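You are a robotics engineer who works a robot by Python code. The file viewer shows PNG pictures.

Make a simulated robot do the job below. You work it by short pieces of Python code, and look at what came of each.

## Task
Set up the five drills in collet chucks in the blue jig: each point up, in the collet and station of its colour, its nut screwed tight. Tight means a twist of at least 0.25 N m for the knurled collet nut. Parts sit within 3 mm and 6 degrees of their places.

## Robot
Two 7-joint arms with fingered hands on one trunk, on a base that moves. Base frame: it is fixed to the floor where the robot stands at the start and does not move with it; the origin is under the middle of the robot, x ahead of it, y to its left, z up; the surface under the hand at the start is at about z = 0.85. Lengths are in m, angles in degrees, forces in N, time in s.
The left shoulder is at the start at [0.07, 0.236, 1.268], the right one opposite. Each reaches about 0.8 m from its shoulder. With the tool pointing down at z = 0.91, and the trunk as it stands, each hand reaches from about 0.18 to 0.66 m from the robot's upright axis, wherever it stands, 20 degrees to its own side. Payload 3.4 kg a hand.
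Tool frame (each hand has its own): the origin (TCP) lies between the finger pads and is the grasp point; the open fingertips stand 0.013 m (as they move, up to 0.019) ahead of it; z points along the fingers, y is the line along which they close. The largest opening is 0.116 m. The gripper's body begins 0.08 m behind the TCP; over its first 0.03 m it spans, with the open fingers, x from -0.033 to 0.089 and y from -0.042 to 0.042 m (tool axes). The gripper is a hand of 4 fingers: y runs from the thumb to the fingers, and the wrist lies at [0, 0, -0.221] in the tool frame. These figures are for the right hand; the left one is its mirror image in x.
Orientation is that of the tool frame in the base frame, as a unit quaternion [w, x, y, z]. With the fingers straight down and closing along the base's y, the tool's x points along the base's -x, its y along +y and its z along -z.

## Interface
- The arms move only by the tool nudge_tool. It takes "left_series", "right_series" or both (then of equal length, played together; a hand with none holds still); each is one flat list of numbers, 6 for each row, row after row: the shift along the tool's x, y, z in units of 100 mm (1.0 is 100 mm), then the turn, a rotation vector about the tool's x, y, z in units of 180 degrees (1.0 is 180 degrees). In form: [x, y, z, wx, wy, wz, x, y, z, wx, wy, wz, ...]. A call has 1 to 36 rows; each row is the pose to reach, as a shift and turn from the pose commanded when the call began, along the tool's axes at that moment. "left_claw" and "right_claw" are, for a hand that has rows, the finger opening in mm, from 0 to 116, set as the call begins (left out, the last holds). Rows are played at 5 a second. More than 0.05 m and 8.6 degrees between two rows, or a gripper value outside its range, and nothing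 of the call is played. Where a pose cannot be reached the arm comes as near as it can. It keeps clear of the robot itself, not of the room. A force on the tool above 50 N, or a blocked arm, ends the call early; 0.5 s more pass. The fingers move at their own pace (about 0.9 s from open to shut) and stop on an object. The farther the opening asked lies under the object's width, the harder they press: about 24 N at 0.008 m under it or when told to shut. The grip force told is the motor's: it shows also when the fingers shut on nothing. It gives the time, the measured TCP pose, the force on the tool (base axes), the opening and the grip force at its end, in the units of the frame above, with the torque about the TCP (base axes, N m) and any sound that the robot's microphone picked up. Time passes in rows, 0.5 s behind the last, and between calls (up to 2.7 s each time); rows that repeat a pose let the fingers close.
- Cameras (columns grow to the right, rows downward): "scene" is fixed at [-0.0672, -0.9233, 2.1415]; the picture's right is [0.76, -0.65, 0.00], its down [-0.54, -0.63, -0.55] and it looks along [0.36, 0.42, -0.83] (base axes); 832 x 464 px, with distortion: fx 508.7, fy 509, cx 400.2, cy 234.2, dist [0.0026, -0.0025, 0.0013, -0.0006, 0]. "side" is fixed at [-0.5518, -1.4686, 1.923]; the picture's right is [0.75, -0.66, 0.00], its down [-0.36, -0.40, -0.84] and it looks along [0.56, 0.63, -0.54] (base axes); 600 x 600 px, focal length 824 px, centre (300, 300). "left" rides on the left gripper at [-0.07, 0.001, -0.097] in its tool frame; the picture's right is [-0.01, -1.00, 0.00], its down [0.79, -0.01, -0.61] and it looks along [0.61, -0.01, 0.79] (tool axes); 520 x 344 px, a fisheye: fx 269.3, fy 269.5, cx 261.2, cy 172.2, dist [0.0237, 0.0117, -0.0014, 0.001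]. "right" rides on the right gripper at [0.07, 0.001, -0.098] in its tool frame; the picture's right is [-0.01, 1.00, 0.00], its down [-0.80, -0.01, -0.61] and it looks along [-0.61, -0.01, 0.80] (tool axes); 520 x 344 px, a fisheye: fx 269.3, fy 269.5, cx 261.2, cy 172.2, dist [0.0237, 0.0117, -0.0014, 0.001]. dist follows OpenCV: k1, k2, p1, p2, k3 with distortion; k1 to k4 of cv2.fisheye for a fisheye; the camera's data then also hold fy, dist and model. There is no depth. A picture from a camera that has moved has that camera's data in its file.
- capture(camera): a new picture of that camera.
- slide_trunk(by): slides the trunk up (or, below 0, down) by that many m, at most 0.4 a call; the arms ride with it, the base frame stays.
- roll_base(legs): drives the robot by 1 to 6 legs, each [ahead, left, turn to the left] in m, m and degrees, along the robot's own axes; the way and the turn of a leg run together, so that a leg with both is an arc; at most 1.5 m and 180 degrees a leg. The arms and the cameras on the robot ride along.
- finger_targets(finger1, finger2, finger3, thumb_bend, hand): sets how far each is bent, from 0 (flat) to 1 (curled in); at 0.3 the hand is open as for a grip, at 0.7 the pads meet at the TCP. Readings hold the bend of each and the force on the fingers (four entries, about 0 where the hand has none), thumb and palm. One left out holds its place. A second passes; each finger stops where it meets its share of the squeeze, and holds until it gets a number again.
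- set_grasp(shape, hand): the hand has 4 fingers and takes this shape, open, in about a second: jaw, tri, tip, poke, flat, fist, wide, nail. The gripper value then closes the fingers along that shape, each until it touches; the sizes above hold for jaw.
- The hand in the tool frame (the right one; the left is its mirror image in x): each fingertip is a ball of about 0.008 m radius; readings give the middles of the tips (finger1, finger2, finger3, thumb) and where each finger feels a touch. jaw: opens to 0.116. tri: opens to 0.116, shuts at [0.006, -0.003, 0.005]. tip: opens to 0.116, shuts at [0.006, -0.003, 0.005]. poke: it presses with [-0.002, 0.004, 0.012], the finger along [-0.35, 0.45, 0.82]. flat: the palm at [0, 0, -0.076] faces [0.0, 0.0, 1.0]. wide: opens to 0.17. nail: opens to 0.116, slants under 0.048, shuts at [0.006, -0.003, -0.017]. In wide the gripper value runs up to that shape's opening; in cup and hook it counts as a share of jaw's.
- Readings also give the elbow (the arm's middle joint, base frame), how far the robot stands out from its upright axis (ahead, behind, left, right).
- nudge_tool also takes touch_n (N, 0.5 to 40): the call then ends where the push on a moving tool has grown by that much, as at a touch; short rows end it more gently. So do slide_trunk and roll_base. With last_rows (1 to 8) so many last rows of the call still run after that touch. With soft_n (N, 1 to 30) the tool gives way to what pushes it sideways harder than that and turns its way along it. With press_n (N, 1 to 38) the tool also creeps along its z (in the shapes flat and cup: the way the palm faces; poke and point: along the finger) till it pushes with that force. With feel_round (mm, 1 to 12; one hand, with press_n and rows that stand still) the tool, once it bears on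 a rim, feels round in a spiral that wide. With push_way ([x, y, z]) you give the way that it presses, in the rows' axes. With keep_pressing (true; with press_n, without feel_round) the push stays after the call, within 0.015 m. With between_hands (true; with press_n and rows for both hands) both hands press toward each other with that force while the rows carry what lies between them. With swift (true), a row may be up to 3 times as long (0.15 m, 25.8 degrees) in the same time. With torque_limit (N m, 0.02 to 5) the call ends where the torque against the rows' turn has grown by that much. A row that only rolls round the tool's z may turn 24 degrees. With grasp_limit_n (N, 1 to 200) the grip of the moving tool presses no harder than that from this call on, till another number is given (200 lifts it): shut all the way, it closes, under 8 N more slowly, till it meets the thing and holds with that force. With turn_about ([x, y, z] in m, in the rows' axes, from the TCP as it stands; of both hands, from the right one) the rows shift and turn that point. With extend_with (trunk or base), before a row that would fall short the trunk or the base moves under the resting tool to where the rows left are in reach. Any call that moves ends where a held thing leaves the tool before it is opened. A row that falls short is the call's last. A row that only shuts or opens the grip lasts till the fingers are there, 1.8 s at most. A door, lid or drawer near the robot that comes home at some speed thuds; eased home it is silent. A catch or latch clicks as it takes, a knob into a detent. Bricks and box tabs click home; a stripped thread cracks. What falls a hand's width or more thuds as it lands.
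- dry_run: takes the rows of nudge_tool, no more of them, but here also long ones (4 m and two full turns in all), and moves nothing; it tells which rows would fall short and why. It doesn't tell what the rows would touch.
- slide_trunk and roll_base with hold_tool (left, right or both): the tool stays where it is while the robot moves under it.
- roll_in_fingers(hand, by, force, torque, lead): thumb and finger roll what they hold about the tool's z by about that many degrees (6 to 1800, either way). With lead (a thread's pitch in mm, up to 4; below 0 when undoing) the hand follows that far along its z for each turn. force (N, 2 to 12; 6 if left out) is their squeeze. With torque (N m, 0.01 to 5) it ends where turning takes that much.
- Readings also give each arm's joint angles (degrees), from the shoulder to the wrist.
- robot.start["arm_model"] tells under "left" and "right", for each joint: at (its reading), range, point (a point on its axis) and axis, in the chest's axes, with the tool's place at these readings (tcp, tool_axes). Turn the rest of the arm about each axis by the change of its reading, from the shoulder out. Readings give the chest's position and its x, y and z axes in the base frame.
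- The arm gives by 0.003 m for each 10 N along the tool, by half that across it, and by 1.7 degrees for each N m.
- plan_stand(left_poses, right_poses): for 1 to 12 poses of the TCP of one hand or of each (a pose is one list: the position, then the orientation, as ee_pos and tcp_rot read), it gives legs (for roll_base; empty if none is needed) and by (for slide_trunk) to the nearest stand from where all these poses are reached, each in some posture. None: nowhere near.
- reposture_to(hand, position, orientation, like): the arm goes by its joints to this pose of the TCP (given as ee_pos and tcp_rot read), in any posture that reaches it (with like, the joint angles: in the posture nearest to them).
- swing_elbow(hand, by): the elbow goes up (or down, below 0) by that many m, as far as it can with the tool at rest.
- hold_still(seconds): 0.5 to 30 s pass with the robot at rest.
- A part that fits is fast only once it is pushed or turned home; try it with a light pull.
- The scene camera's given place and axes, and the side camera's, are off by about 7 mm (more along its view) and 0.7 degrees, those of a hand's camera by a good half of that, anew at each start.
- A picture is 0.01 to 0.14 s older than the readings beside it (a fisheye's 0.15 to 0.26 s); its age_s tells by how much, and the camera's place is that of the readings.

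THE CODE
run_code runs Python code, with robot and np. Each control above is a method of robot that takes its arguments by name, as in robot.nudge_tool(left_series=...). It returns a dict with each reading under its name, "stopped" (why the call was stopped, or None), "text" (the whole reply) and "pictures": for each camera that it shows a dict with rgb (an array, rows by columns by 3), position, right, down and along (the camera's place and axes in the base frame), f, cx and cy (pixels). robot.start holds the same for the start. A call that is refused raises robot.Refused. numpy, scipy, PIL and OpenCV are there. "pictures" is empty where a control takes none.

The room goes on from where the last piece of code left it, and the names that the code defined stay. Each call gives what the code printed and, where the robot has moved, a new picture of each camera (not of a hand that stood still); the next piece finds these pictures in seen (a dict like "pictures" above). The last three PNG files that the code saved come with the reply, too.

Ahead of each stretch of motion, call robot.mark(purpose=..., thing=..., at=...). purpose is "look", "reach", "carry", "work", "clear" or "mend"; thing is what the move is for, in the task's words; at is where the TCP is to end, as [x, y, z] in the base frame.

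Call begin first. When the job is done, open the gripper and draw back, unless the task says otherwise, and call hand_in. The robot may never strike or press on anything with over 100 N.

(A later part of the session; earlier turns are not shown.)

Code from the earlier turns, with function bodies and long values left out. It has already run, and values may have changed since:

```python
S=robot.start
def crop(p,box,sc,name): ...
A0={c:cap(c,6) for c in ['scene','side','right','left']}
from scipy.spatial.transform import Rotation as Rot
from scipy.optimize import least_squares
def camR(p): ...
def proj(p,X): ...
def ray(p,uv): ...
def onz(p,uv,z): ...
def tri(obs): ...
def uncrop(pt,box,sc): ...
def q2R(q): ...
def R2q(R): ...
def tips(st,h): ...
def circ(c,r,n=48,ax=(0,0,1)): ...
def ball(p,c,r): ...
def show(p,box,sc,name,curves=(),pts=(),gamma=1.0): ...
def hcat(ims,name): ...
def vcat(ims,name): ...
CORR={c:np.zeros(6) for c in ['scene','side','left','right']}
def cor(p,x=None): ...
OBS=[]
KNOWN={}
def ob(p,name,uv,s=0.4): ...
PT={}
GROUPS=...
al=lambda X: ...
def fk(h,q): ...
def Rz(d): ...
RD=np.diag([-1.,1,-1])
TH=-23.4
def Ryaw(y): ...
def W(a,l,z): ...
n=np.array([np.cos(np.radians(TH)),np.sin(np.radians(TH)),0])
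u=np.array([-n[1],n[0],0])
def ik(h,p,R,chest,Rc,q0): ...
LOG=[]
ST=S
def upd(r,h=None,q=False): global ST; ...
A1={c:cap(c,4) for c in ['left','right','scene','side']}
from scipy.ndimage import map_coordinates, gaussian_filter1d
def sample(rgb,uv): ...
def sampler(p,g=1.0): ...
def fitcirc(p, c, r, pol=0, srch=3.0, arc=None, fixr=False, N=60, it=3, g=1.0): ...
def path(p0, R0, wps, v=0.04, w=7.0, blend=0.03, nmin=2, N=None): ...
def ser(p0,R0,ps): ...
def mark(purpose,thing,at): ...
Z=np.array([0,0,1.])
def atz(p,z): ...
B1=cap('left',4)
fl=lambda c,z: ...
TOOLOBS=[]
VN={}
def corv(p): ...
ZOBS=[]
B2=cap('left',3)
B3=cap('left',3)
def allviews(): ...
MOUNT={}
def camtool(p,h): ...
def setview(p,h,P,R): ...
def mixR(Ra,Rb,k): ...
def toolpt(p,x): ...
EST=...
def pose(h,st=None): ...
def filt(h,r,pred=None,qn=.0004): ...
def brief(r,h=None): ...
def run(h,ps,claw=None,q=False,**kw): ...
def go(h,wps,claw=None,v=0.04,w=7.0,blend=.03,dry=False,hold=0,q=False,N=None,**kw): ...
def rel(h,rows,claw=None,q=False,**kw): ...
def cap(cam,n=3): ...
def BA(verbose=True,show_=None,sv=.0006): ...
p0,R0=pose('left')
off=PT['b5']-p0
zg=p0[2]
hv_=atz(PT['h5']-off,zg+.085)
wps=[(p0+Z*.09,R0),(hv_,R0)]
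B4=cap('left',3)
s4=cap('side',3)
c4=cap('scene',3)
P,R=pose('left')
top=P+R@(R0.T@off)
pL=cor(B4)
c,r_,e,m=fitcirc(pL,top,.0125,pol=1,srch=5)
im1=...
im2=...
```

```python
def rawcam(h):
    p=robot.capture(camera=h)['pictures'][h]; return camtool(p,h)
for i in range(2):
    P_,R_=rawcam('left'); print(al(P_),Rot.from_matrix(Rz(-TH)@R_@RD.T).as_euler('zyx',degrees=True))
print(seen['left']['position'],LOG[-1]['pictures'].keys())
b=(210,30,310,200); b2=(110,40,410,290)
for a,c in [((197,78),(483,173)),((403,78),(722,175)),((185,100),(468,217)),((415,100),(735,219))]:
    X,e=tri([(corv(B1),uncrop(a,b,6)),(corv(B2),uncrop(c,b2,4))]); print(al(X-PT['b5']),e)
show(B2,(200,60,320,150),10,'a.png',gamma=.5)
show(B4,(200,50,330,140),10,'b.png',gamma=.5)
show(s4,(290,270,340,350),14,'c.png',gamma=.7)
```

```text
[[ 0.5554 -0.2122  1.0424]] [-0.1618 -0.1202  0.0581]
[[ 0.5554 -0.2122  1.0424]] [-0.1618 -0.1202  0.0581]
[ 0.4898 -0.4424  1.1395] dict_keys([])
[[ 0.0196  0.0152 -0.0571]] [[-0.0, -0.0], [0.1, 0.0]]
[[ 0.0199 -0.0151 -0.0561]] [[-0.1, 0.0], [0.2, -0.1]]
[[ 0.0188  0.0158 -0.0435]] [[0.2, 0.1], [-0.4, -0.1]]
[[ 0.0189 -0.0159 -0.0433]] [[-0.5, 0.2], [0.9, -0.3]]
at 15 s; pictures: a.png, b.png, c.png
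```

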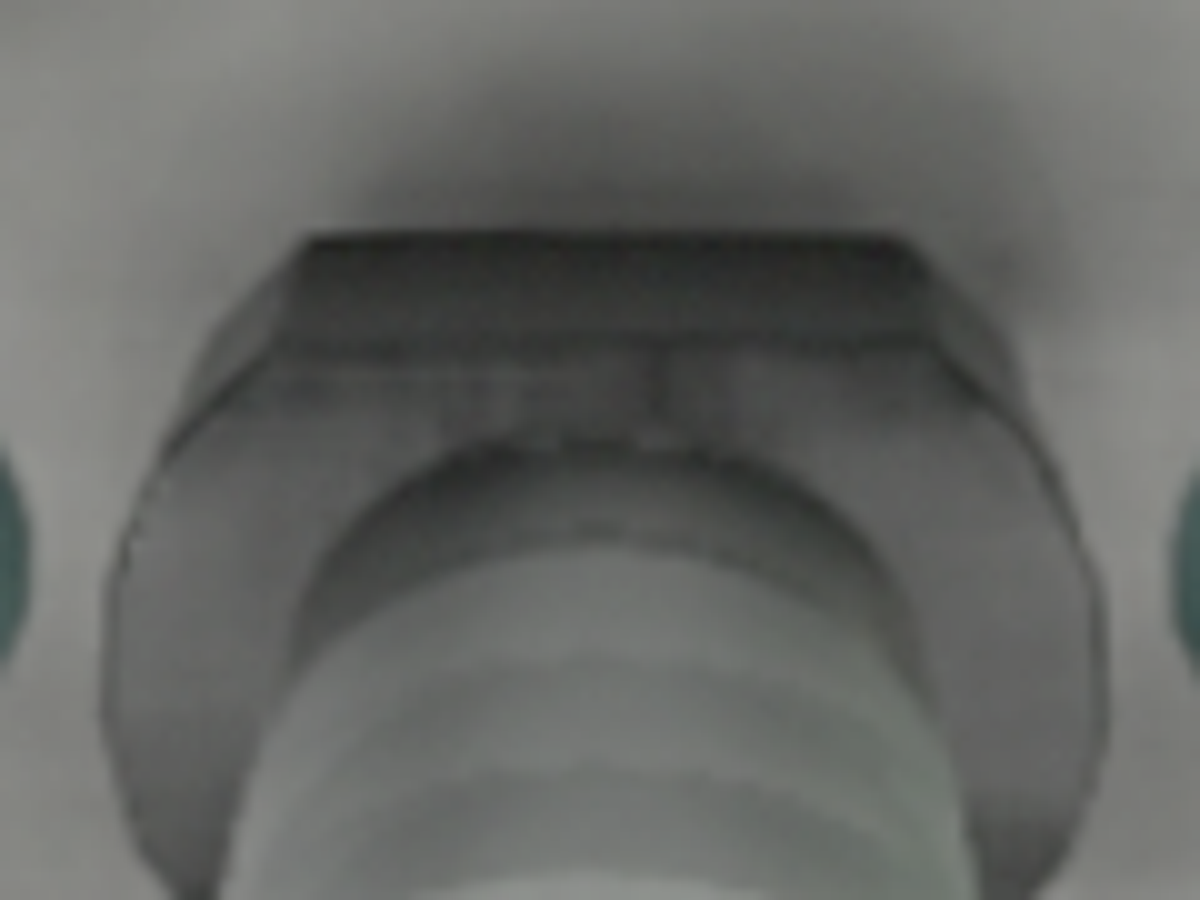

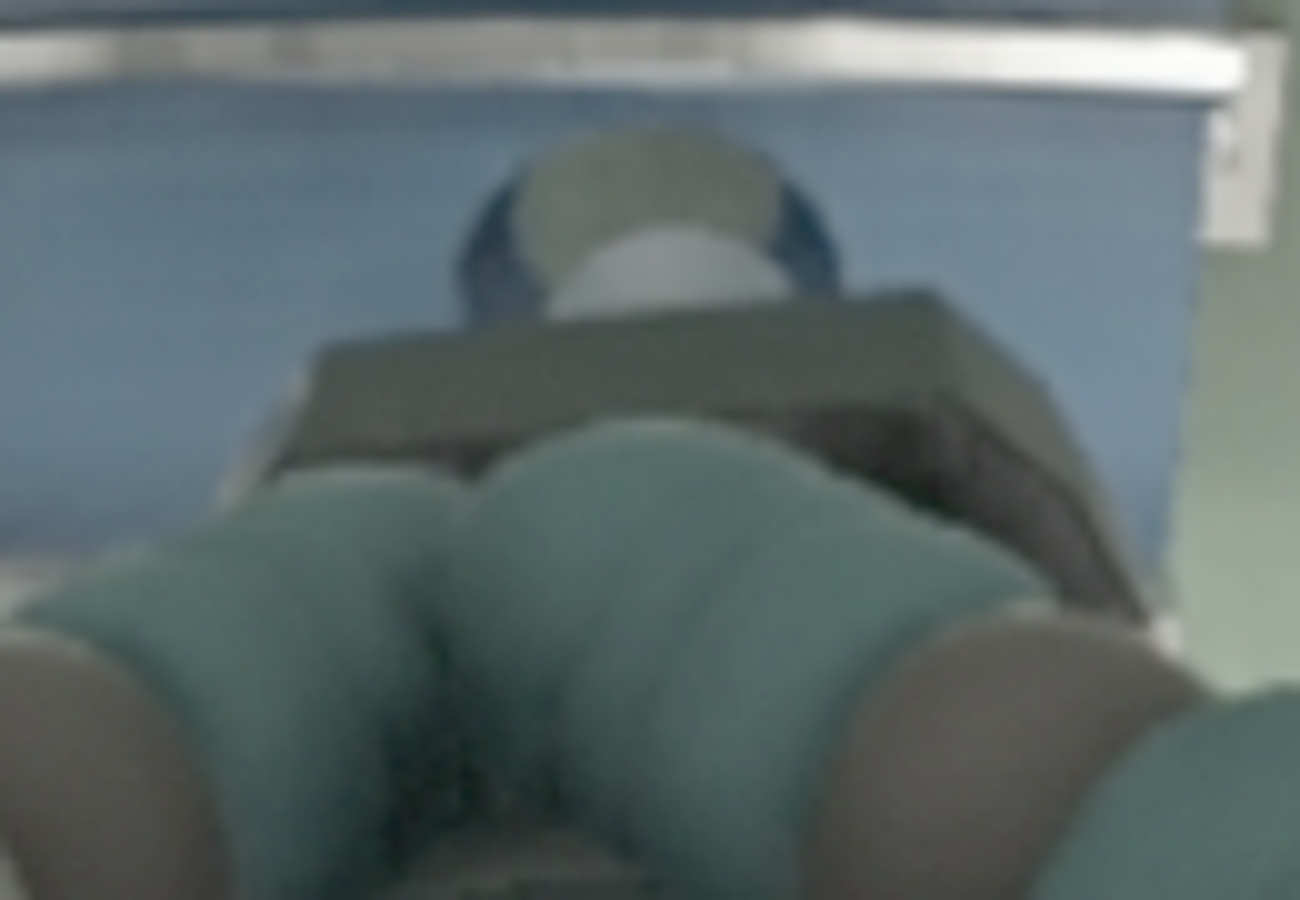

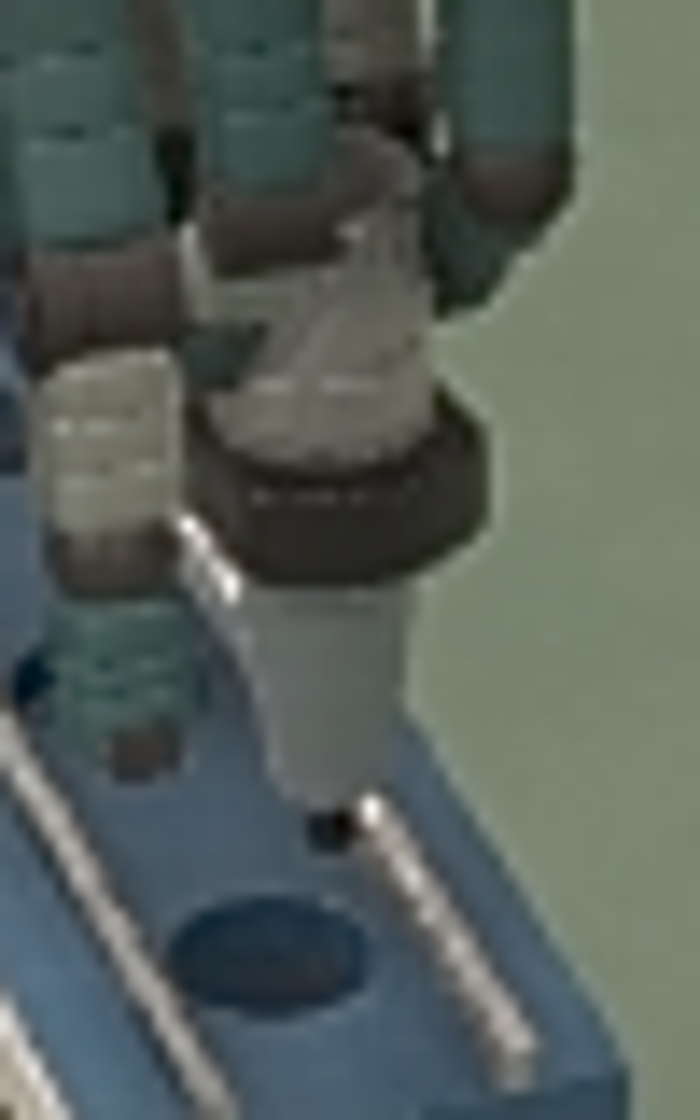

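```python
pL=cor(B4)
for k in ['h4','h3','h2']:
    c,r_,e,m=fitcirc(pL,PT[k]+n*.002,.016,pol=1,srch=3); print(k,al(c),r_,e,m); ob(B4,k,proj(pL,c)[0],.25)
for k,rr in [('cr',.0062),('cy',.0027),('cw',.0052),('nut2',.007),('nut3',.007)]:
    c,r_,e,m=fitcirc(pL,PT[k]+n*.002,rr,pol=1,srch=3); print(k,al(c),r_,e,m); ob(B4,k,proj(pL,c)[0],.35)
BA(True,['h','b'],sv=.0015)
def vtool(p): 
    x=VN.get(id(p),np.zeros(6)); return camtool(cor(p,x),p['cam'])
for v in [A1['left'],B1,B2,B4]:
    P_,R_=vtool(v); print(al(P_),al(P_-v['P'])*1000,Rot.from_matrix(Rz(-TH)@R_@RD.T).as_euler('zyx',degrees=True))
def edgepts(p,C,pol=0,srch=3.,cen=None):
    # C: closed/open 3D curve; returns edge pixels nearest along normals
    q=proj(p,C); t=np.gradient(q,axis=0); nr=np.c_[t[:,1],-t[:,0]]; nr/=np.linalg.norm(nr,axis=1)[:,None]
    if cen is not None: nr*=np.sign(np.sum(nr*(q-proj(p,cen)),1))[:,None]
    sm=sampler(p); s=np.arange(-srch-1,srch+1.01,.1); pr=sm((q[:,None]+s[None,:,None]*nr[:,None]).reshape(-1,2)).reshape(len(q),len(s),3)
    gr=gaussian_filter1d(pr,5,axis=1,order=1)*10; G=np.linalg.norm(gr,axis=2) if pol==0 else pol*gr.sum(2)/1.73
    G[:,:10]=-1e9; G[:,-10:]=-1e9; i=G.argmax(1); w=G[np.arange(len(q)),i]; ok=(i>10)&(i<len(s)-11)&(w>1.5)
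    return q+s[i][:,None]*nr,nr,ok
RB=np.c_[n,u,Z]
def arc(r,z,a0=0,a1=360,N=48):
    t=np.radians(np.linspace(a0,a1,N)); return np.c_[r*np.cos(t),r*np.sin(t),z+0*t]
def seg(a,b,N=12): return np.linspace(a,b,N)
def fitpose(p,c0,R0,curves,pts=(),it=4,srch=4.,sig=(.01,.2)):
    x=np.zeros(6); T=lambda x,C:(c0+x[:3])+np.atleast_2d(C)@(Rot.from_rotvec(x[3:]).as_matrix()@R0).T
    for k in range(it):
        E=[edgepts(p,T(x,C),pol,srch,T(x,[0,0,C[:,2].mean()])) for C,pol in curves] if (k>0 or not pts) else []
        def f(y):
            r=[np.sum((proj(p,T(y,C))-e)*nr,1)[ok]/.6 for (C,pol),(e,nr,ok) in zip(curves,E)]
            r+=[(proj(v,T(y,X))[0]-uv)/s for v,X,uv,s in pts]
            return np.concatenate(r+[y[:3]/sig[0],y[3:]/sig[1]])
        so=least_squares(f,x,loss='soft_l1',x_scale=[.001]*3+[.01]*3); x=so.x; srch=max(1.5,srch*.6)
    return c0+x[:3],Rot.from_rotvec(x[3:]).as_matrix()@R0,float(np.sqrt(np.mean(so.fun**2)))
BODY=[(arc(.0125,0),1),(seg((.0198,-.013,-.0565),(.0198,.013,-.0565)),0)]
bx=(200,50,330,140)
# reference: corners on the standing body
for v in (B2,):
    c,R,e=fitpose(corv(v),PT['b5'],RB,BODY,sig=(.003,.002)); print('ref',al(c-PT['b5']),e)
pv=corv(B4); P_,R_=vtool(B4)
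pts_=[(pv,(.0198,.0152,-.0565),uncrop((320,346),bx,10),.5),(pv,(.0198,-.0152,-.0565),uncrop((935,288),bx,10),.5),(pv,(0,0,0),uncrop((614,745),(110,0,410,290),4),1.5)]
c,R,e=fitpose(pv,P_+Z*.0154,RB,BODY,pts_); print(al(c),al(c-P_),Rot.from_matrix(RB.T@R).as_euler('zyx',degrees=True),e)
TT=lambda C:c+np.array(C)@R.T
cv=[TT(arc(.0125,0)),TT(BODY[1][0]),TT(arc(.0088,-.107)),TT(arc(.005,-.122)),circ(PT['h5'],.016),TT(arc(.025,-.0565))]
hcat([show(pv,(200,50,330,230),5,None,cv,gamma=.6),show(cor(s4),(290,270,340,350),11,None,cv,gamma=.7)],'a.png')
```

```text
h4 [[ 0.5528 -0.1382  0.9228]] 0.015803132918195073 0.11304877162600974 60
h3 [[ 0.553  -0.0613  0.9228]] 0.015791689396314198 0.10450101803490458 60
h2 [[0.5531 0.0153 0.9228]] 0.01572248951807142 0.09369161027203281 60
cr [[ 0.5473 -0.355   0.8889]] 0.006470171557747156 0.10219793539858071 60
cy [[ 0.5471 -0.4102  0.8889]] 0.002755184776769513 0.09469398426664813 60
cw [[ 0.5471 -0.4652  0.8889]] 0.0048542114911634205 0.0854970247449862 60
nut2 [[ 0.4913 -0.4099  0.8904]] 0.007555196265135215 0.08737200983193624 60
nut3 [[ 0.4911 -0.4652  0.8904]] 0.00748227142747667 0.09796033876441429 60
tool left [-0.019  0.03   0.005] [ 0.1 -1.3]
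tool left [-0.019 -0.03   0.005] [-0.1 -0.9]
tool left [0.019 0.03  0.005] [0.8 1.4]
tool left [ 0.019 -0.03   0.005] [-0.6  1. ]
chi2 83.4687909293147 363 [('side', 'tB', [-2.0, -0.4])]
scene [-3.7  2.6 -3.1] [-0.65 -0.24  0.15] [3.5 3.3 3.8]
side [4.2 0.1 5.8] [0.11 0.27 0.14] [3.  2.8 5.3]
left [ 1.6  0.5 10.1] [-0.18 -0.29 -0.2 ] [0.3 0.5 0.7]
right [ 1.3 -2.2 -0.3] [ 0.2   0.15 -0.12] [1.5 1.6 1.6]
b1 [0.4921 0.3291 0.9716] [1.6 1.9 1.1]
b2 [0.5707 0.3284 0.9716] [1.9 2.1 1.1]
b3 [0.6507 0.3281 0.9716] [1.1 1.2 1.1]
b4 [0.5307 0.2523 0.9716] [1.  1.  1.1]
b5 [0.6105 0.252  0.9716] [0.9 0.9 1.1]
blk1 [0.6838 0.2124 0.9177] [4.5 4.9 4.8]
blk1b [0.6837 0.2115 0.8545] [5.6 6.1 5.7]
h1 [0.5508 0.0971 0.922 ] [1. 1. 1.]
h2 [0.5508 0.0191 0.922 ] [0.8 0.8 1. ]
h3 [ 0.5507 -0.0588  0.922 ] [0.8 0.8 1. ]
h4 [ 0.5506 -0.1367  0.922 ] [0.8 0.8 1. ]
h5 [ 0.5505 -0.2147  0.922 ] [0.9 0.9 1. ]
[[ 0.5575 -0.0891  1.1446]] [[ 0.888  -0.9901 -0.0213]] [-0.1408  0.1125  0.1265]
[[0.6102 0.2501 1.0696]] [[-0.0713  0.3618 -2.1761]] [-0.1198  0.0865  0.0885]
[[0.6105 0.252  0.957 ]] [[0.3163 0.6085 0.8228]] [-0.1788 -0.0874  0.0099]
[[ 0.5554 -0.2121  1.0413]] [[-1.0897  0.2929  1.9848]] [-0.1316 -0.099   0.023 ]
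ref [[ 0.0005 -0.      0.0006]] 0.4700900171232142
[[ 0.5566 -0.2136  1.0581]] [[ 0.0012 -0.0015  0.0168]] [ 6.6216 -0.5724 -1.5531] 0.33091073229682133
at 15 s; pictures: a.png
```

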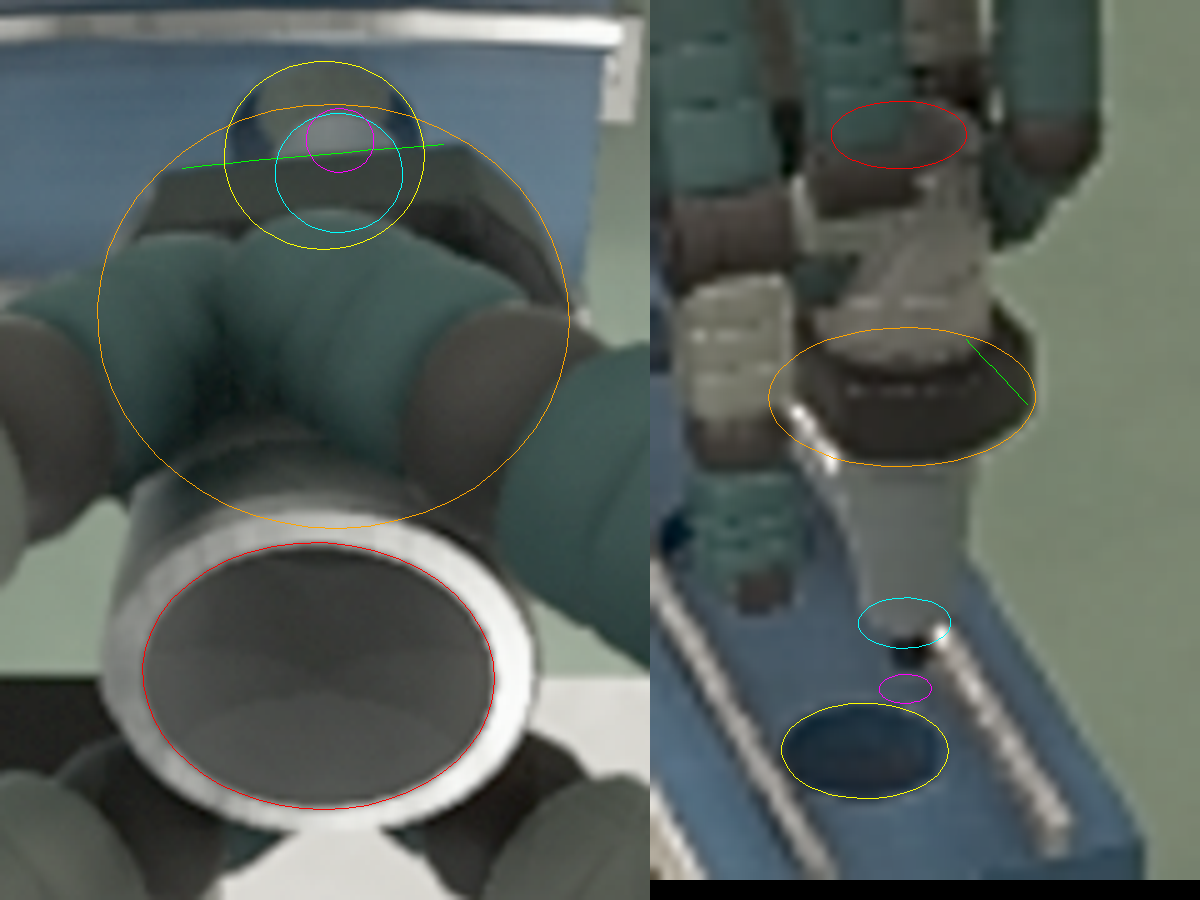

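```python
def fkw(h,r):
    p,R,_=fk(h,np.array(r[h+'_joint angles'])); C=np.array(r['chest axes']).T; return np.array(r['chest position'])+C@p
for r in LOG: print(al(fkw('left',r)),al(np.array(r['left_ee_pos'])))
def place_pose(P,R,c,Rb,ct,Rt):
    # tool pose that takes the held part from (c,Rb) to (ct,Rt)
    D=Rt@Rb.T; return ct+D@(P-c),D@R
EST['left']=[P_,R_,.0006**2]
Pn,Rn=place_pose(P_,R_,c,R,atz(PT['h5'],.922+.0565+.036),RB)
cT,RT=R_.T@(c-P_),R_.T@R
go('left',[(atz(Pn,P_[2]-.012),Rn),(Pn,Rn)],v=.02,w=3,touch_n=8)
B5=cap('left',3); s5=cap('side',3)
print(ST['left_fingertips'],al(rawcam('left')[0]),al(Pn))
def locate(v,feats,add=True,sv=.0015):
    p=cor(v)
    for k,rr in feats:
        c,r_,e,m=fitcirc(p,PT[k],rr,pol=1,srch=4)
        good=abs(r_-rr)<.0008+.03*rr and e<.25 and m>40
        print(' ',k,(al(c-PT[k])[0]*1000).round(1),round(r_,4),round(e,2),m,good)
        if good: ob(v,k,proj(p,c)[0],.25)
    BA(False,sv=sv); return vtool(v)
P_,R_=locate(B5,[('h4',.016),('h3',.016),('cr',.0064),('cy',.0027),('nut2',.0075)])
pv=corv(B5); c,R,e=fitpose(pv,P_+R_@cT,R_@RT,BODY); print('tool',al(P_),'body',al(c-PT['h5']),Rot.from_matrix(RB.T@R).as_euler('zyx',degrees=True),e)
cv=[TT(arc(.0125,0)),TT(BODY[1][0]),TT(arc(.0088,-.107)),circ(PT['h5'],.016),TT(arc(.025,-.0565))]
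hcat([show(pv,(190,40,340,230),5,None,cv,gamma=.6),show(cor(s5),(285,280,335,360),11,None,cv,gamma=.7)],'a.png')
```

```text
[[ 0.5554 -0.0874  1.1439]] [[ 0.557  -0.0869  1.1439]]
[[0.6092 0.2514 1.0706]] [[0.61   0.2506 1.0712]]
[[0.6084 0.2533 0.9543]] [[0.6098 0.2522 0.9553]]
[[0.6088 0.2542 0.9563]] [[0.6103 0.254  0.9549]]
[[ 0.5545 -0.2107  1.0413]] [[ 0.5565 -0.2124  1.0393]]
t=17.3 stop=None
 left est=[ 0.549  -0.2134  0.9983] read=[ 0.5482 -0.2148  0.9993] yaw=-6.7 tilt=0.3,1.6 F(alz)=[ 0.2  0.4 -6.3] T=[0.01 0.03 0.  ] w=0.0039 g=24.5 q=[82, -15, -91, 66, -98, 90, -16]
[[-0.0192, 0.0094, 0.003], [0.0194, 0.0002, -0.0004], [0.0189, -0.006, 0.002], [-0.0223, -0.0013, 0.0002]] [[ 0.5485 -0.2149  1.0019]] [[ 0.5494 -0.2126  0.9977]]
  h4 [ 0.9 -2.8  0. ] 0.016 0.58 24 False
  h3 [-0.9  2.3  0. ] 0.0179 0.37 25 False
  cr [2.7 3.6 0. ] 0.0062 0.17 60 True
  cy [-2.4  2.8  0. ] 0.0037 0.3 28 False
  nut2 [-2.1 -1.   0. ] 0.0086 0.26 24 False
tool [[ 0.5475 -0.215   0.9998]] body [[-0.0022 -0.003   0.095 ]] [ 0.6481  0.0295 -0.3379] 0.5403212571576594
at 17 s; pictures: scene, left, side, a.png
```

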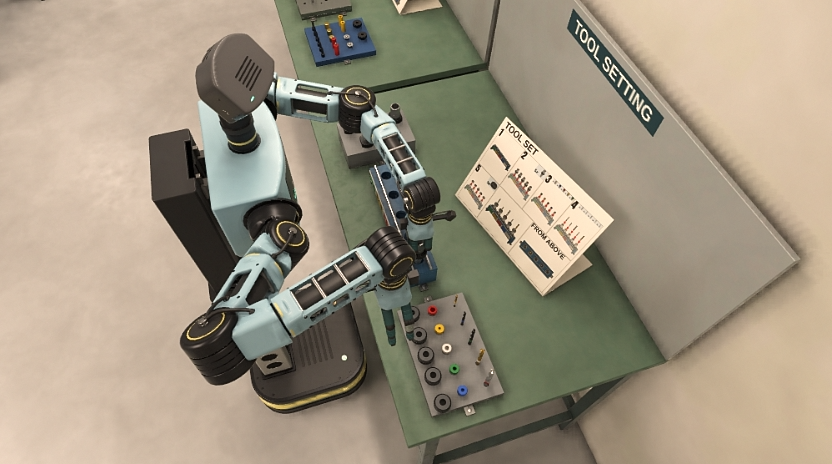

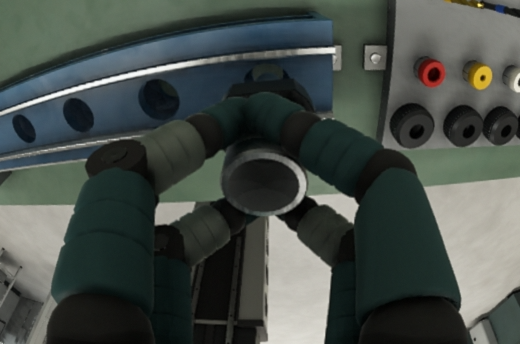

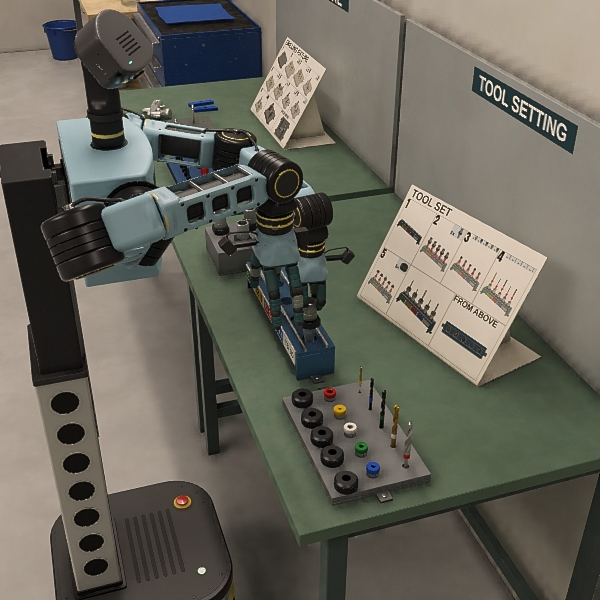

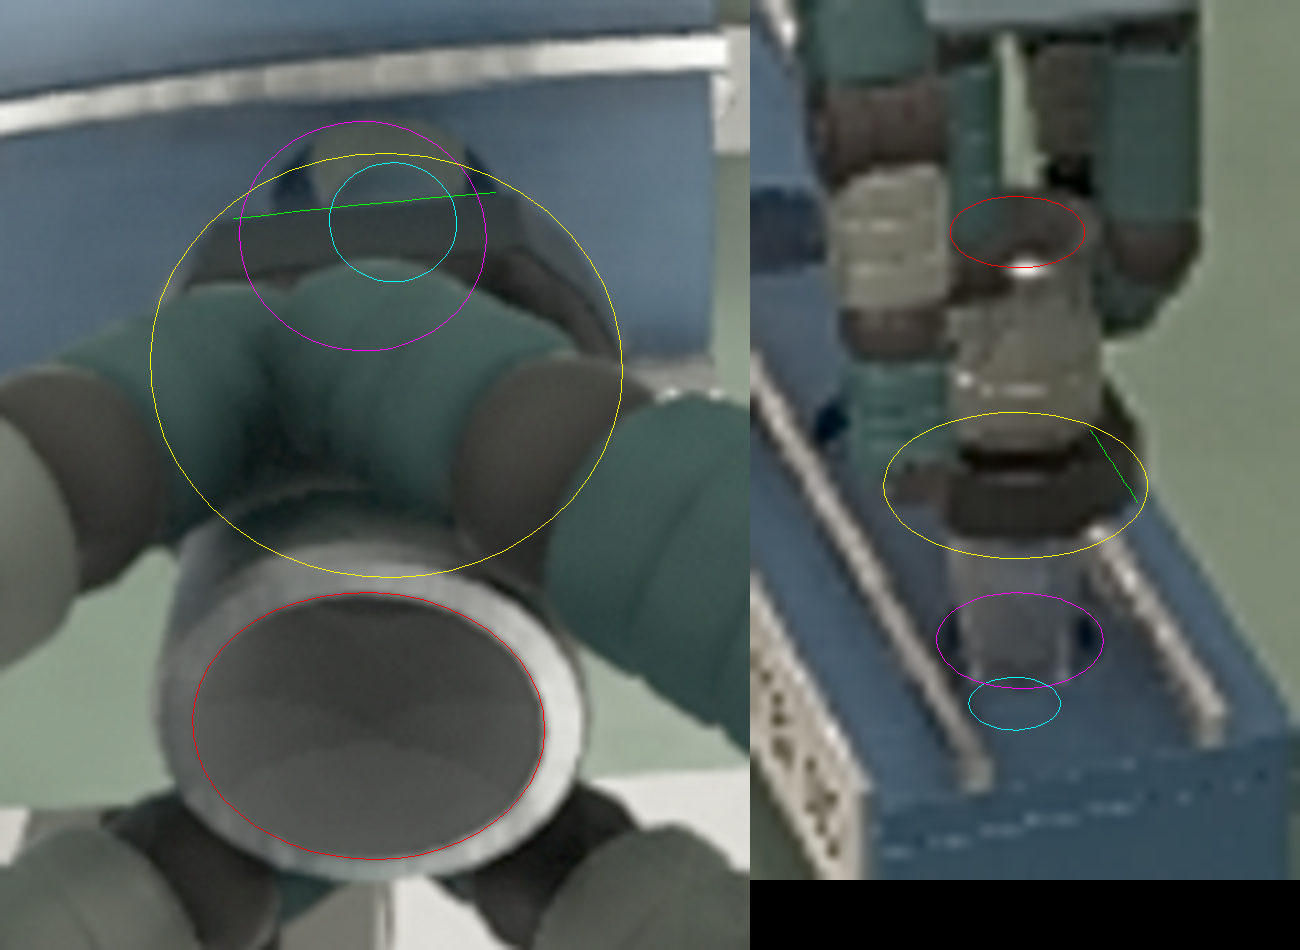

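```python
OBS[:]=[o for o in OBS if o[0] is not B5]; VN.pop(id(B5),None); BA(False,sv=.0015)
def coarse(p,c,r,pol=1,rng=.006,st=.0005,arcs=None):
    sm=sampler(p); t=np.linspace(0,2*np.pi,36,endpoint=False) if arcs is None else np.radians(np.concatenate([np.arange(a,b,10) for a,b in np.atleast_2d(arcs)])); D=np.outer(np.cos(t),n)+np.outer(np.sin(t),u)
    px=np.linalg.norm(p['position']-c)/p['f']; g=np.arange(-rng,rng+1e-9,st); O=np.array([a*n+b*u for a in g for b in g])
    X=c+O[:,None]; d=min(1.2*px,r*.5)
    o=sm(proj(p,(X+(r+d)*D).reshape(-1,3))).reshape(len(O),len(t),3); i=sm(proj(p,(X+(r-d)*D).reshape(-1,3))).reshape(len(O),len(t),3)
    G=pol*(o-i).mean(2) if pol else np.linalg.norm(o-i,axis=2)
    sc_=(np.sign(G)*np.sqrt(np.abs(G))).mean(1); return c+O[sc_.argmax()]
def locate(v,feats,add=True,sv=.0015,q=False):
    p=cor(v)
    for k,rr in feats:
        c,r_,e,m=fitcirc(p,coarse(p,PT[k],rr),rr,pol=1,srch=2)
        good=abs(r_-rr)<.0006+.03*rr and e<.25 and m>40
        if not q: print(' ',k,(al(c-PT[k])[0]*1000).round(1),round(r_,4),round(e,2),m,good)
        if good: ob(v,k,proj(p,c)[0],.25)
    BA(False,sv=sv); return vtool(v)
P_,R_=locate(B5,[('h4',.016),('h3',.016),('h2',.016),('cr',.0064),('cy',.0027),('nut1',.0075),('nut2',.0075)],sv=.002)
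print(VN[id(B5)]*1000)
pv=corv(B5); c,R,e=fitpose(pv,P_+R_@cT,R_@RT,BODY); print('tool',al(P_),'body',al(c-PT['h5']),Rot.from_matrix(RB.T@R).as_euler('zyx',degrees=True),e)
cv=[TT(arc(.0125,0)),TT(BODY[1][0]),TT(arc(.0088,-.107)),circ(PT['h5'],.016),TT(arc(.025,-.0565)),circ(PT['h4'],.016),circ(PT['h3'],.016),circ(PT['cr'],.0064)]
show(pv,(40,20,470,230),3.3,'a.png',cv,gamma=.6)
```

```text
h4 [ 3.2 -3.6  0. ] 0.0155 0.1 58 True
  h3 [ 3.5 -6.3  0. ] 0.0155 0.1 60 True
  h2 [ 3.4 -9.1  0. ] 0.0153 0.09 60 True
  cr [2.7 3.7 0. ] 0.0062 0.17 60 True
  cy [2.6 4.8 0. ] 0.003 0.1 60 True
  nut1 [4.3 3.2 0. ] 0.0076 0.09 60 True
  nut2 [4.3 4.9 0. ] 0.0074 0.05 58 True
[-0.5033  3.7472 -3.4582 -0.1605  0.2366 -0.8012]
tool [[ 0.5481 -0.2129  1.0033]] body [[-0.0012 -0.0004  0.0994]] [ 0.7315  0.0545 -0.2795] 0.5233828817322543
at 17 s; pictures: a.png
```

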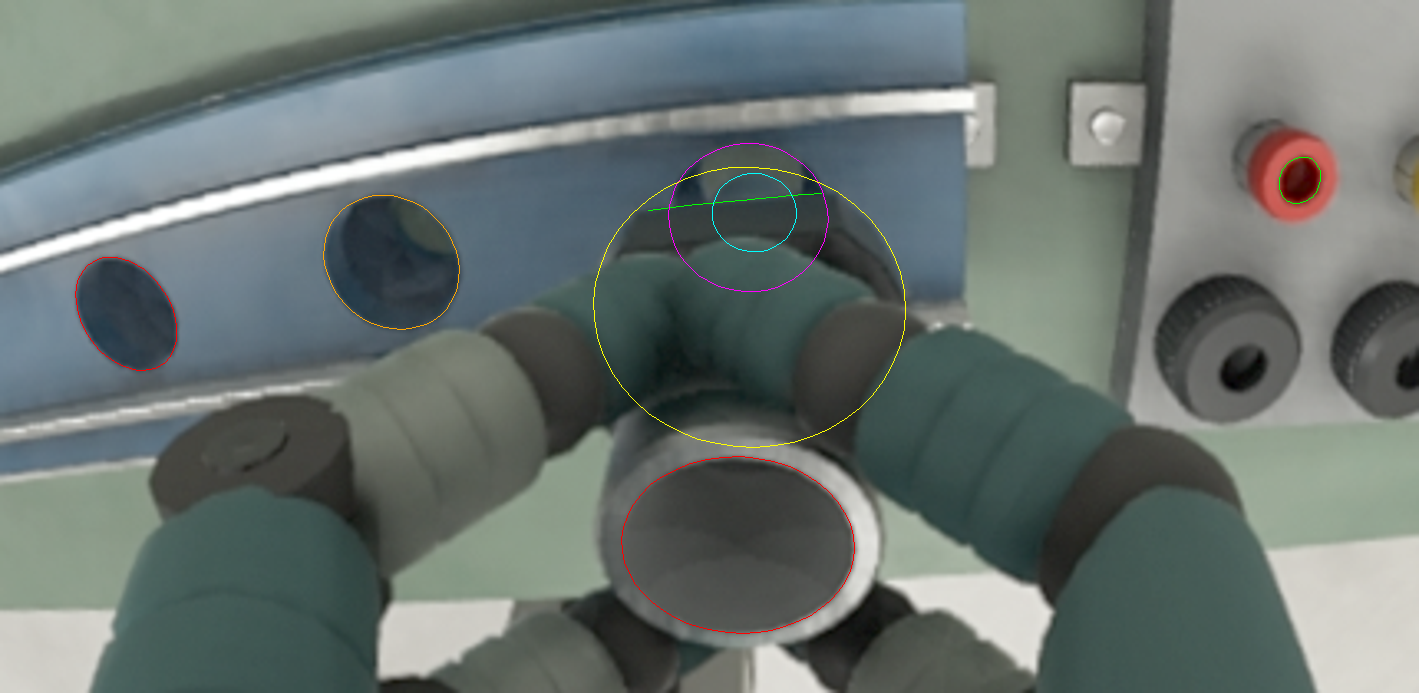

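```python
EST['left']=[P_,R_,.0006**2]
Pn,Rn=place_pose(P_,R_,c,R,atz(PT['h5'],.922+.0565-.003),RB)
go('left',[(atz(Pn,P_[2]-.015),Rn),(Pn,Rn)],v=.005,blend=.005,touch_n=9)
print(ST['left_fingertips'],al(rawcam('left')[0]),al(Pn))
B6=cap('left',3); s6=cap('side',3)
P_,R_=locate(B6,[('h4',.016),('h3',.016),('cr',.0064),('nut1',.0075)],sv=.002)
pv=corv(B6); c,R,e=fitpose(pv,P_+R_@cT,R_@RT,BODY); print('tool',al(P_),'body',al(c-PT['h5']),Rot.from_matrix(RB.T@R).as_euler('zyx',degrees=True),e)
cv=[TT(arc(.0125,0)),TT(BODY[1][0]),TT(arc(.025,-.0565))]
hcat([show(pv,(190,40,340,230),5,None,cv,gamma=.6),show(cor(s6),(285,290,335,370),11,None,cv,gamma=.7)],'a.png')
```

```text
t=20.3 stop=stopped in row 12 (left hand): the force on the tool changed by as much as was asked; the commanded pose now lies on the row's line, as far along as the tool got
 left est=[ 0.5506 -0.2128  0.9608] read=[ 0.5506 -0.2128  0.9608] yaw=-7.1 tilt=0.6,1.5 F(alz)=[-1.7  0.4 -2.9] T=[0.03 0.08 0.01] w=0.0039 g=24.0 q=[79, -16, -94, 62, -99, 86, -18]
 extra: {'stopped in row 12 (left hand)': "the force on the tool changed by as much as was asked; the commanded pose now lies on the row's line, as far along as the tool got"}
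[[-0.0192, 0.0094, 0.003], [0.0194, 0.0002, -0.0004], [0.0189, -0.006, 0.002], [-0.0223, -0.0013, 0.0002]] [[ 0.5506 -0.2139  0.9611]] [[ 0.5494 -0.2124  0.9584]]
  h4 [ 0.8 -0.1  0. ] 0.016 0.11 35 False
  h3 [ 0.7 -0.4  0. ] 0.016 0.1 60 True
  cr [ 0.6 -0.5  0. ] 0.0063 0.1 60 True
  nut1 [ 0.2 -0.8  0. ] 0.0079 0.09 60 True
tool [[ 0.55   -0.2125  0.9607]] body [[ 0.0006 -0.      0.0568]] [-0.258   1.0009  0.477 ] 0.5097641222208567
at 20 s; pictures: scene, left, side, a.png
```

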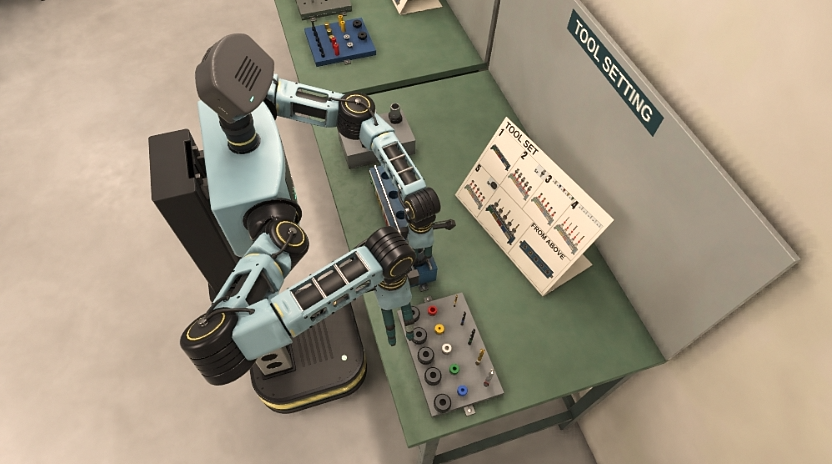

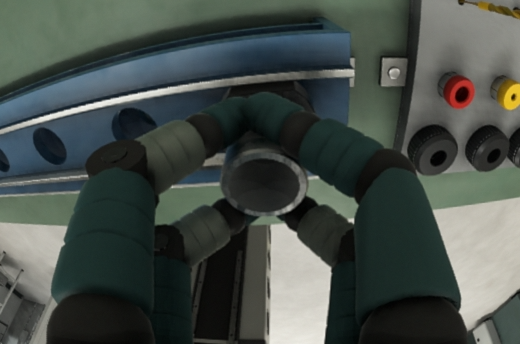

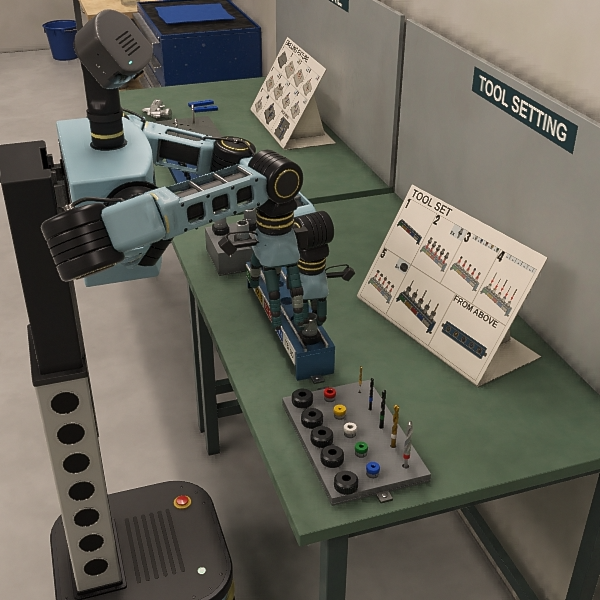

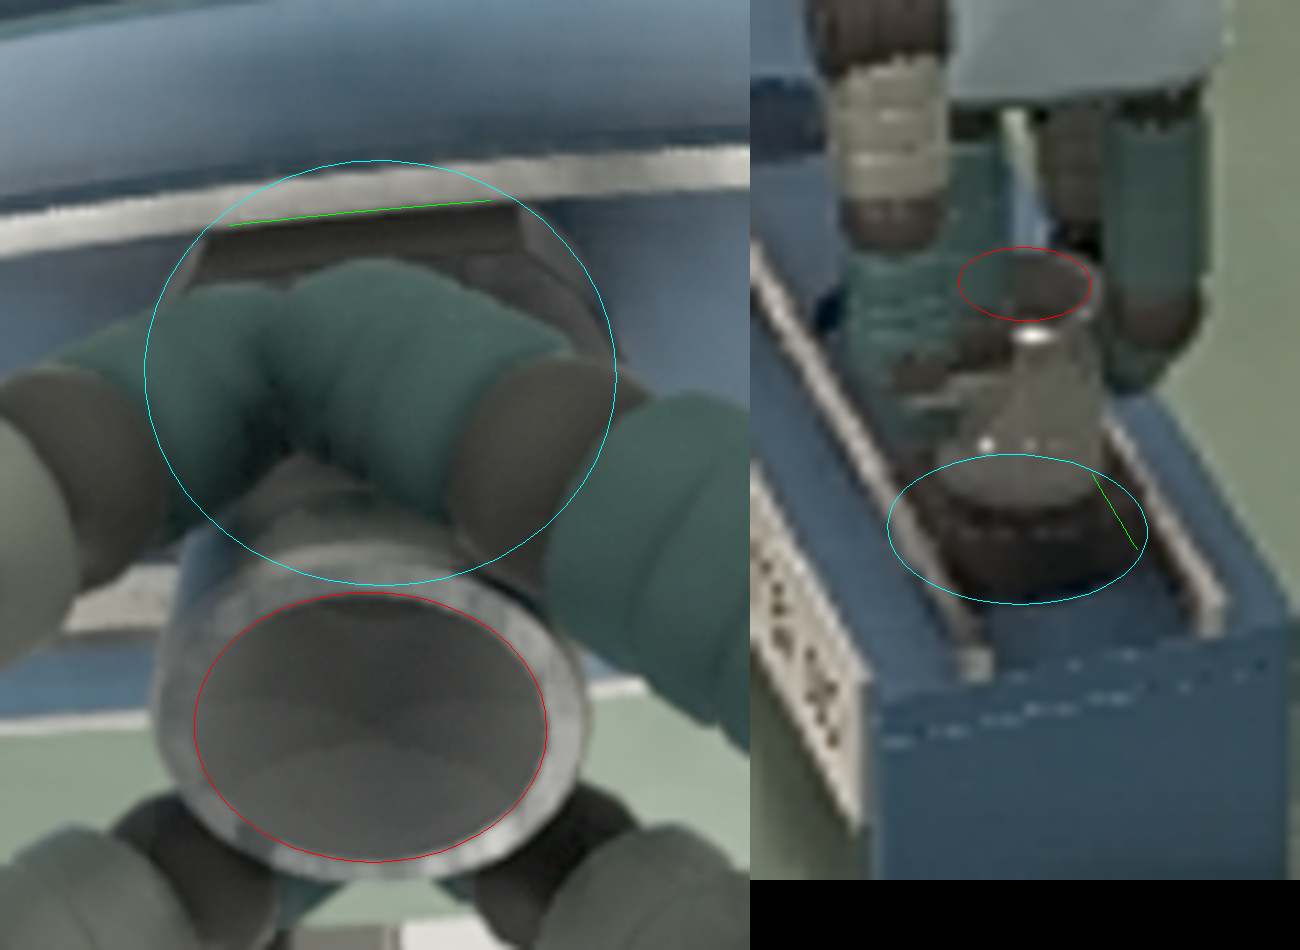

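```python
EST['left']=[P_,R_,.0006**2]
def leave_to(h,up,tgt,Rt,claw,wait=2,v=.04,blend=.02,extra=()):
    p0,R0=pose(h); ps=[(p0,R0)]*wait+path(p0,R0,[(atz(p0,up),R0)]+list(extra)+[(tgt,Rt)],v=v,blend=blend)
    return run(h,ps,claw)
def look(h,n=3):
    # picture with the settled pose
    P,R=rawcam(h); P=P-R@MOFF[h]; p0,R0=pose(h); d=P-p0
    EST[h]=[p0+.6*d,mixR(R0,R,.6),.0007**2]
    return cap(h,n)
MOFF={'left':np.array([0.0,-.0013,-.0012]),'right':np.array([0,-.0004,.0022])}
mark('reach','second chuck body',atz(PT['b4'],.957))
leave_to('left',1.02,atz(PT['b4'],1.005),Ryaw(0),45)
V=look('left'); print(al(V['P']))
P_,R_=locate(V,[('b4',.0125),('h1',.016),('h2',.016),('b3',.0125)],sv=.0015); print(al(P_),al(PT['b4']))
show(corv(V),(0,0,520,344),2.5,'a.png',[circ(PT['b%d'%i],.0125) for i in range(1,5)],gamma=.6)
```

```text
t=25.9 stop=None
 left est=[0.5319 0.252  1.0049] read=[0.5328 0.2513 1.0047] yaw=-0.1 tilt=-0.2,0.1 F(alz)=[ 0.7  0.2 -0.3] T=[ 0.01 -0.03 -0.01] w=0.0461 g=0.1 q=[79, 80, -87, 124, -96, 84, -46]
[[0.5321 0.252  1.0046]]
  b4 [ 0.2 -0.7  0. ] 0.0126 0.1 60 True
  h1 [-0.1 -1.1  0. ] 0.0159 0.09 60 True
  h2 [ 0.1 -1.   0. ] 0.0161 0.02 23 False
numpy/_core/fromnumeric.py:3860: RuntimeWarning: Mean of empty slice.
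  return _methods._mean(a, axis=axis, dtype=dtype,
numpy/_core/_methods.py:144: RuntimeWarning: invalid value encountered in scalar divide
  ret = ret.dtype.type(ret / rcount)
  b3 [-2.  6.  0.] 0.0125 nan 0 False
[[0.5319 0.2525 1.0045]] [[0.531  0.2524 0.9709]]
at 26 s; pictures: scene, left, side, a.png
```

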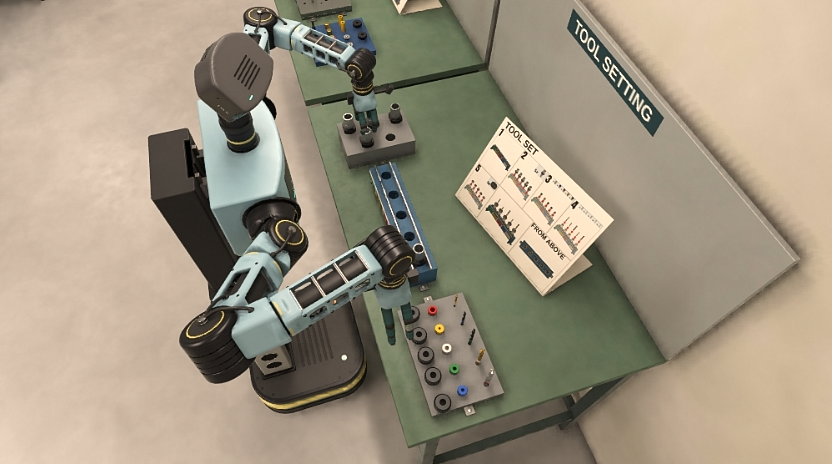

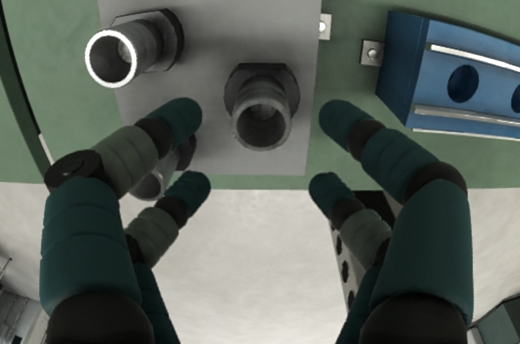

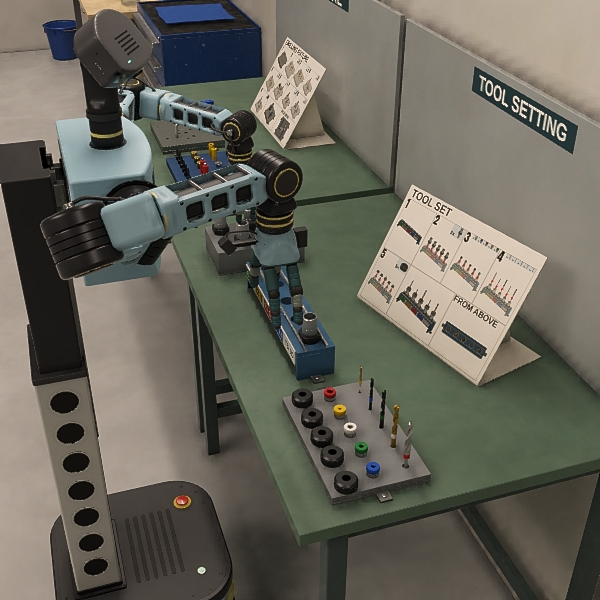

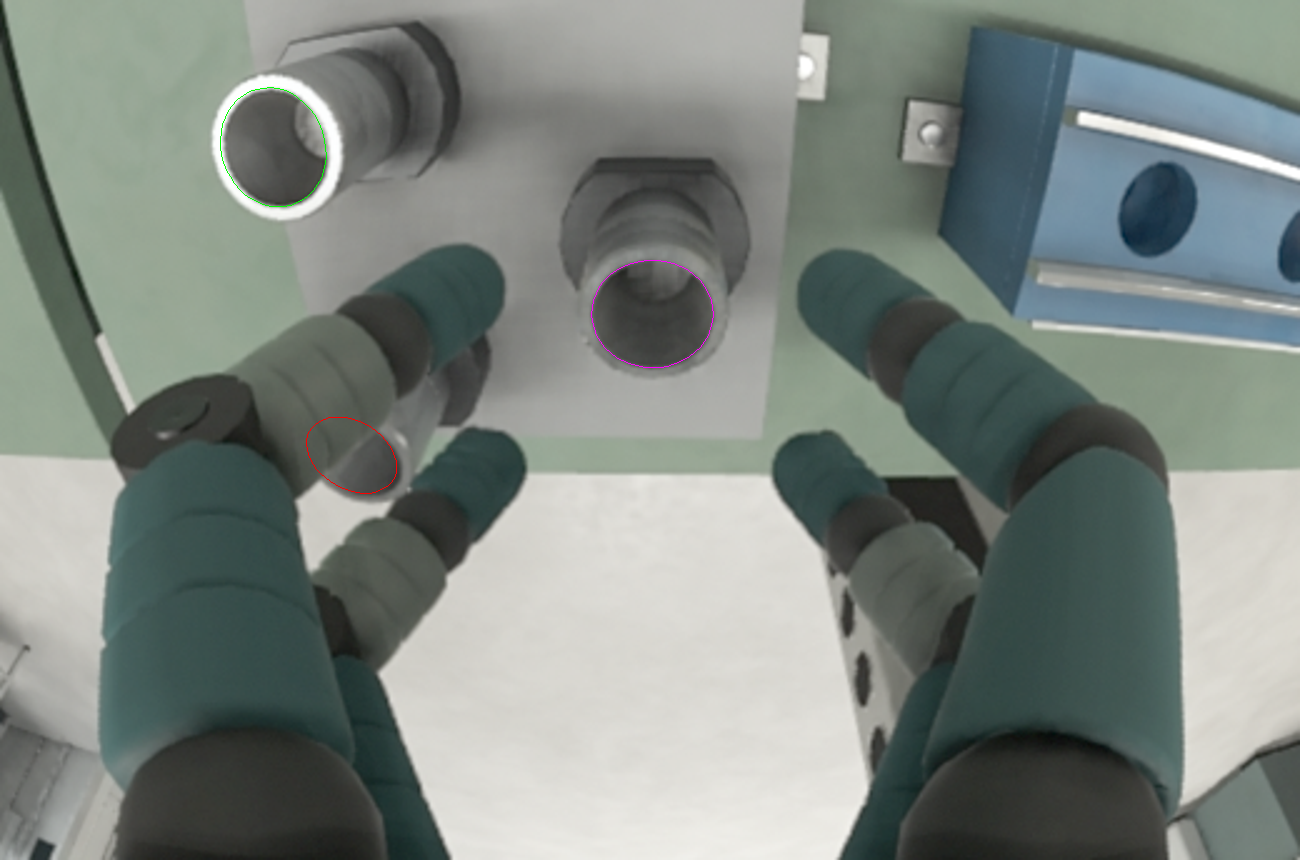

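```python
P_,R_=locate(V,[('b2',.0125)]); EST['left']=[P_,R_,.0006**2]
go('left',[(atz(PT['b4'],.957),Ryaw(0))],v=.025)
r=rel('left',[(0,0,0)],claw=0,grasp_limit_n=10)
print(r['left_fingertips'],r['left_finger forces'])
V=look('left'); print(al(V['P']))
c,R,e=fitpose(cor(V),PT['b4'],RB,BODY); print('body',al(c-V['P']),Rot.from_matrix(RB.T@R).as_euler('zyx',degrees=True),e)
```

```text
b2 [ 0.1 -1.1  0. ] 0.0124 0.1 60 True
t=27.0 stop=None
 left est=[0.531  0.2517 0.9574] read=[0.531  0.2504 0.958 ] yaw=0.1 tilt=0.1,-0.1 F(alz)=[-0.7 -0.4  1. ] T=[ 0.02 -0.01  0.04] w=0.0461 g=0.1 q=[74, 78, -90, 122, -101, 78, -45]
t=29.0 stop=None
 left est=[0.5311 0.2518 0.9576] read=[0.5313 0.2523 0.9581] yaw=0.1 tilt=0.1,-0.1 F(alz)m=[-0.1 -0.   0.2] T=[0.01 0.04 0.03] w=0.0070 g=7.1 q=[74, 78, -90, 122, -101, 78, -45]
[[-0.0188, 0.0133, 0.0042], [0.0193, 0.0119, 0.0046], [0.0187, -0.0098, 0.0042], [-0.0188, -0.0085, 0.0045]] [4.7, 7.5, 5.9, 0.0, 6.3, 0.1]
[[0.5311 0.2522 0.9576]]
body [[0.0003 0.0018 0.0132]] [-0.3775  0.6797  0.2282] 0.2824362336136225
at 29 s; pictures: scene, left, side
```

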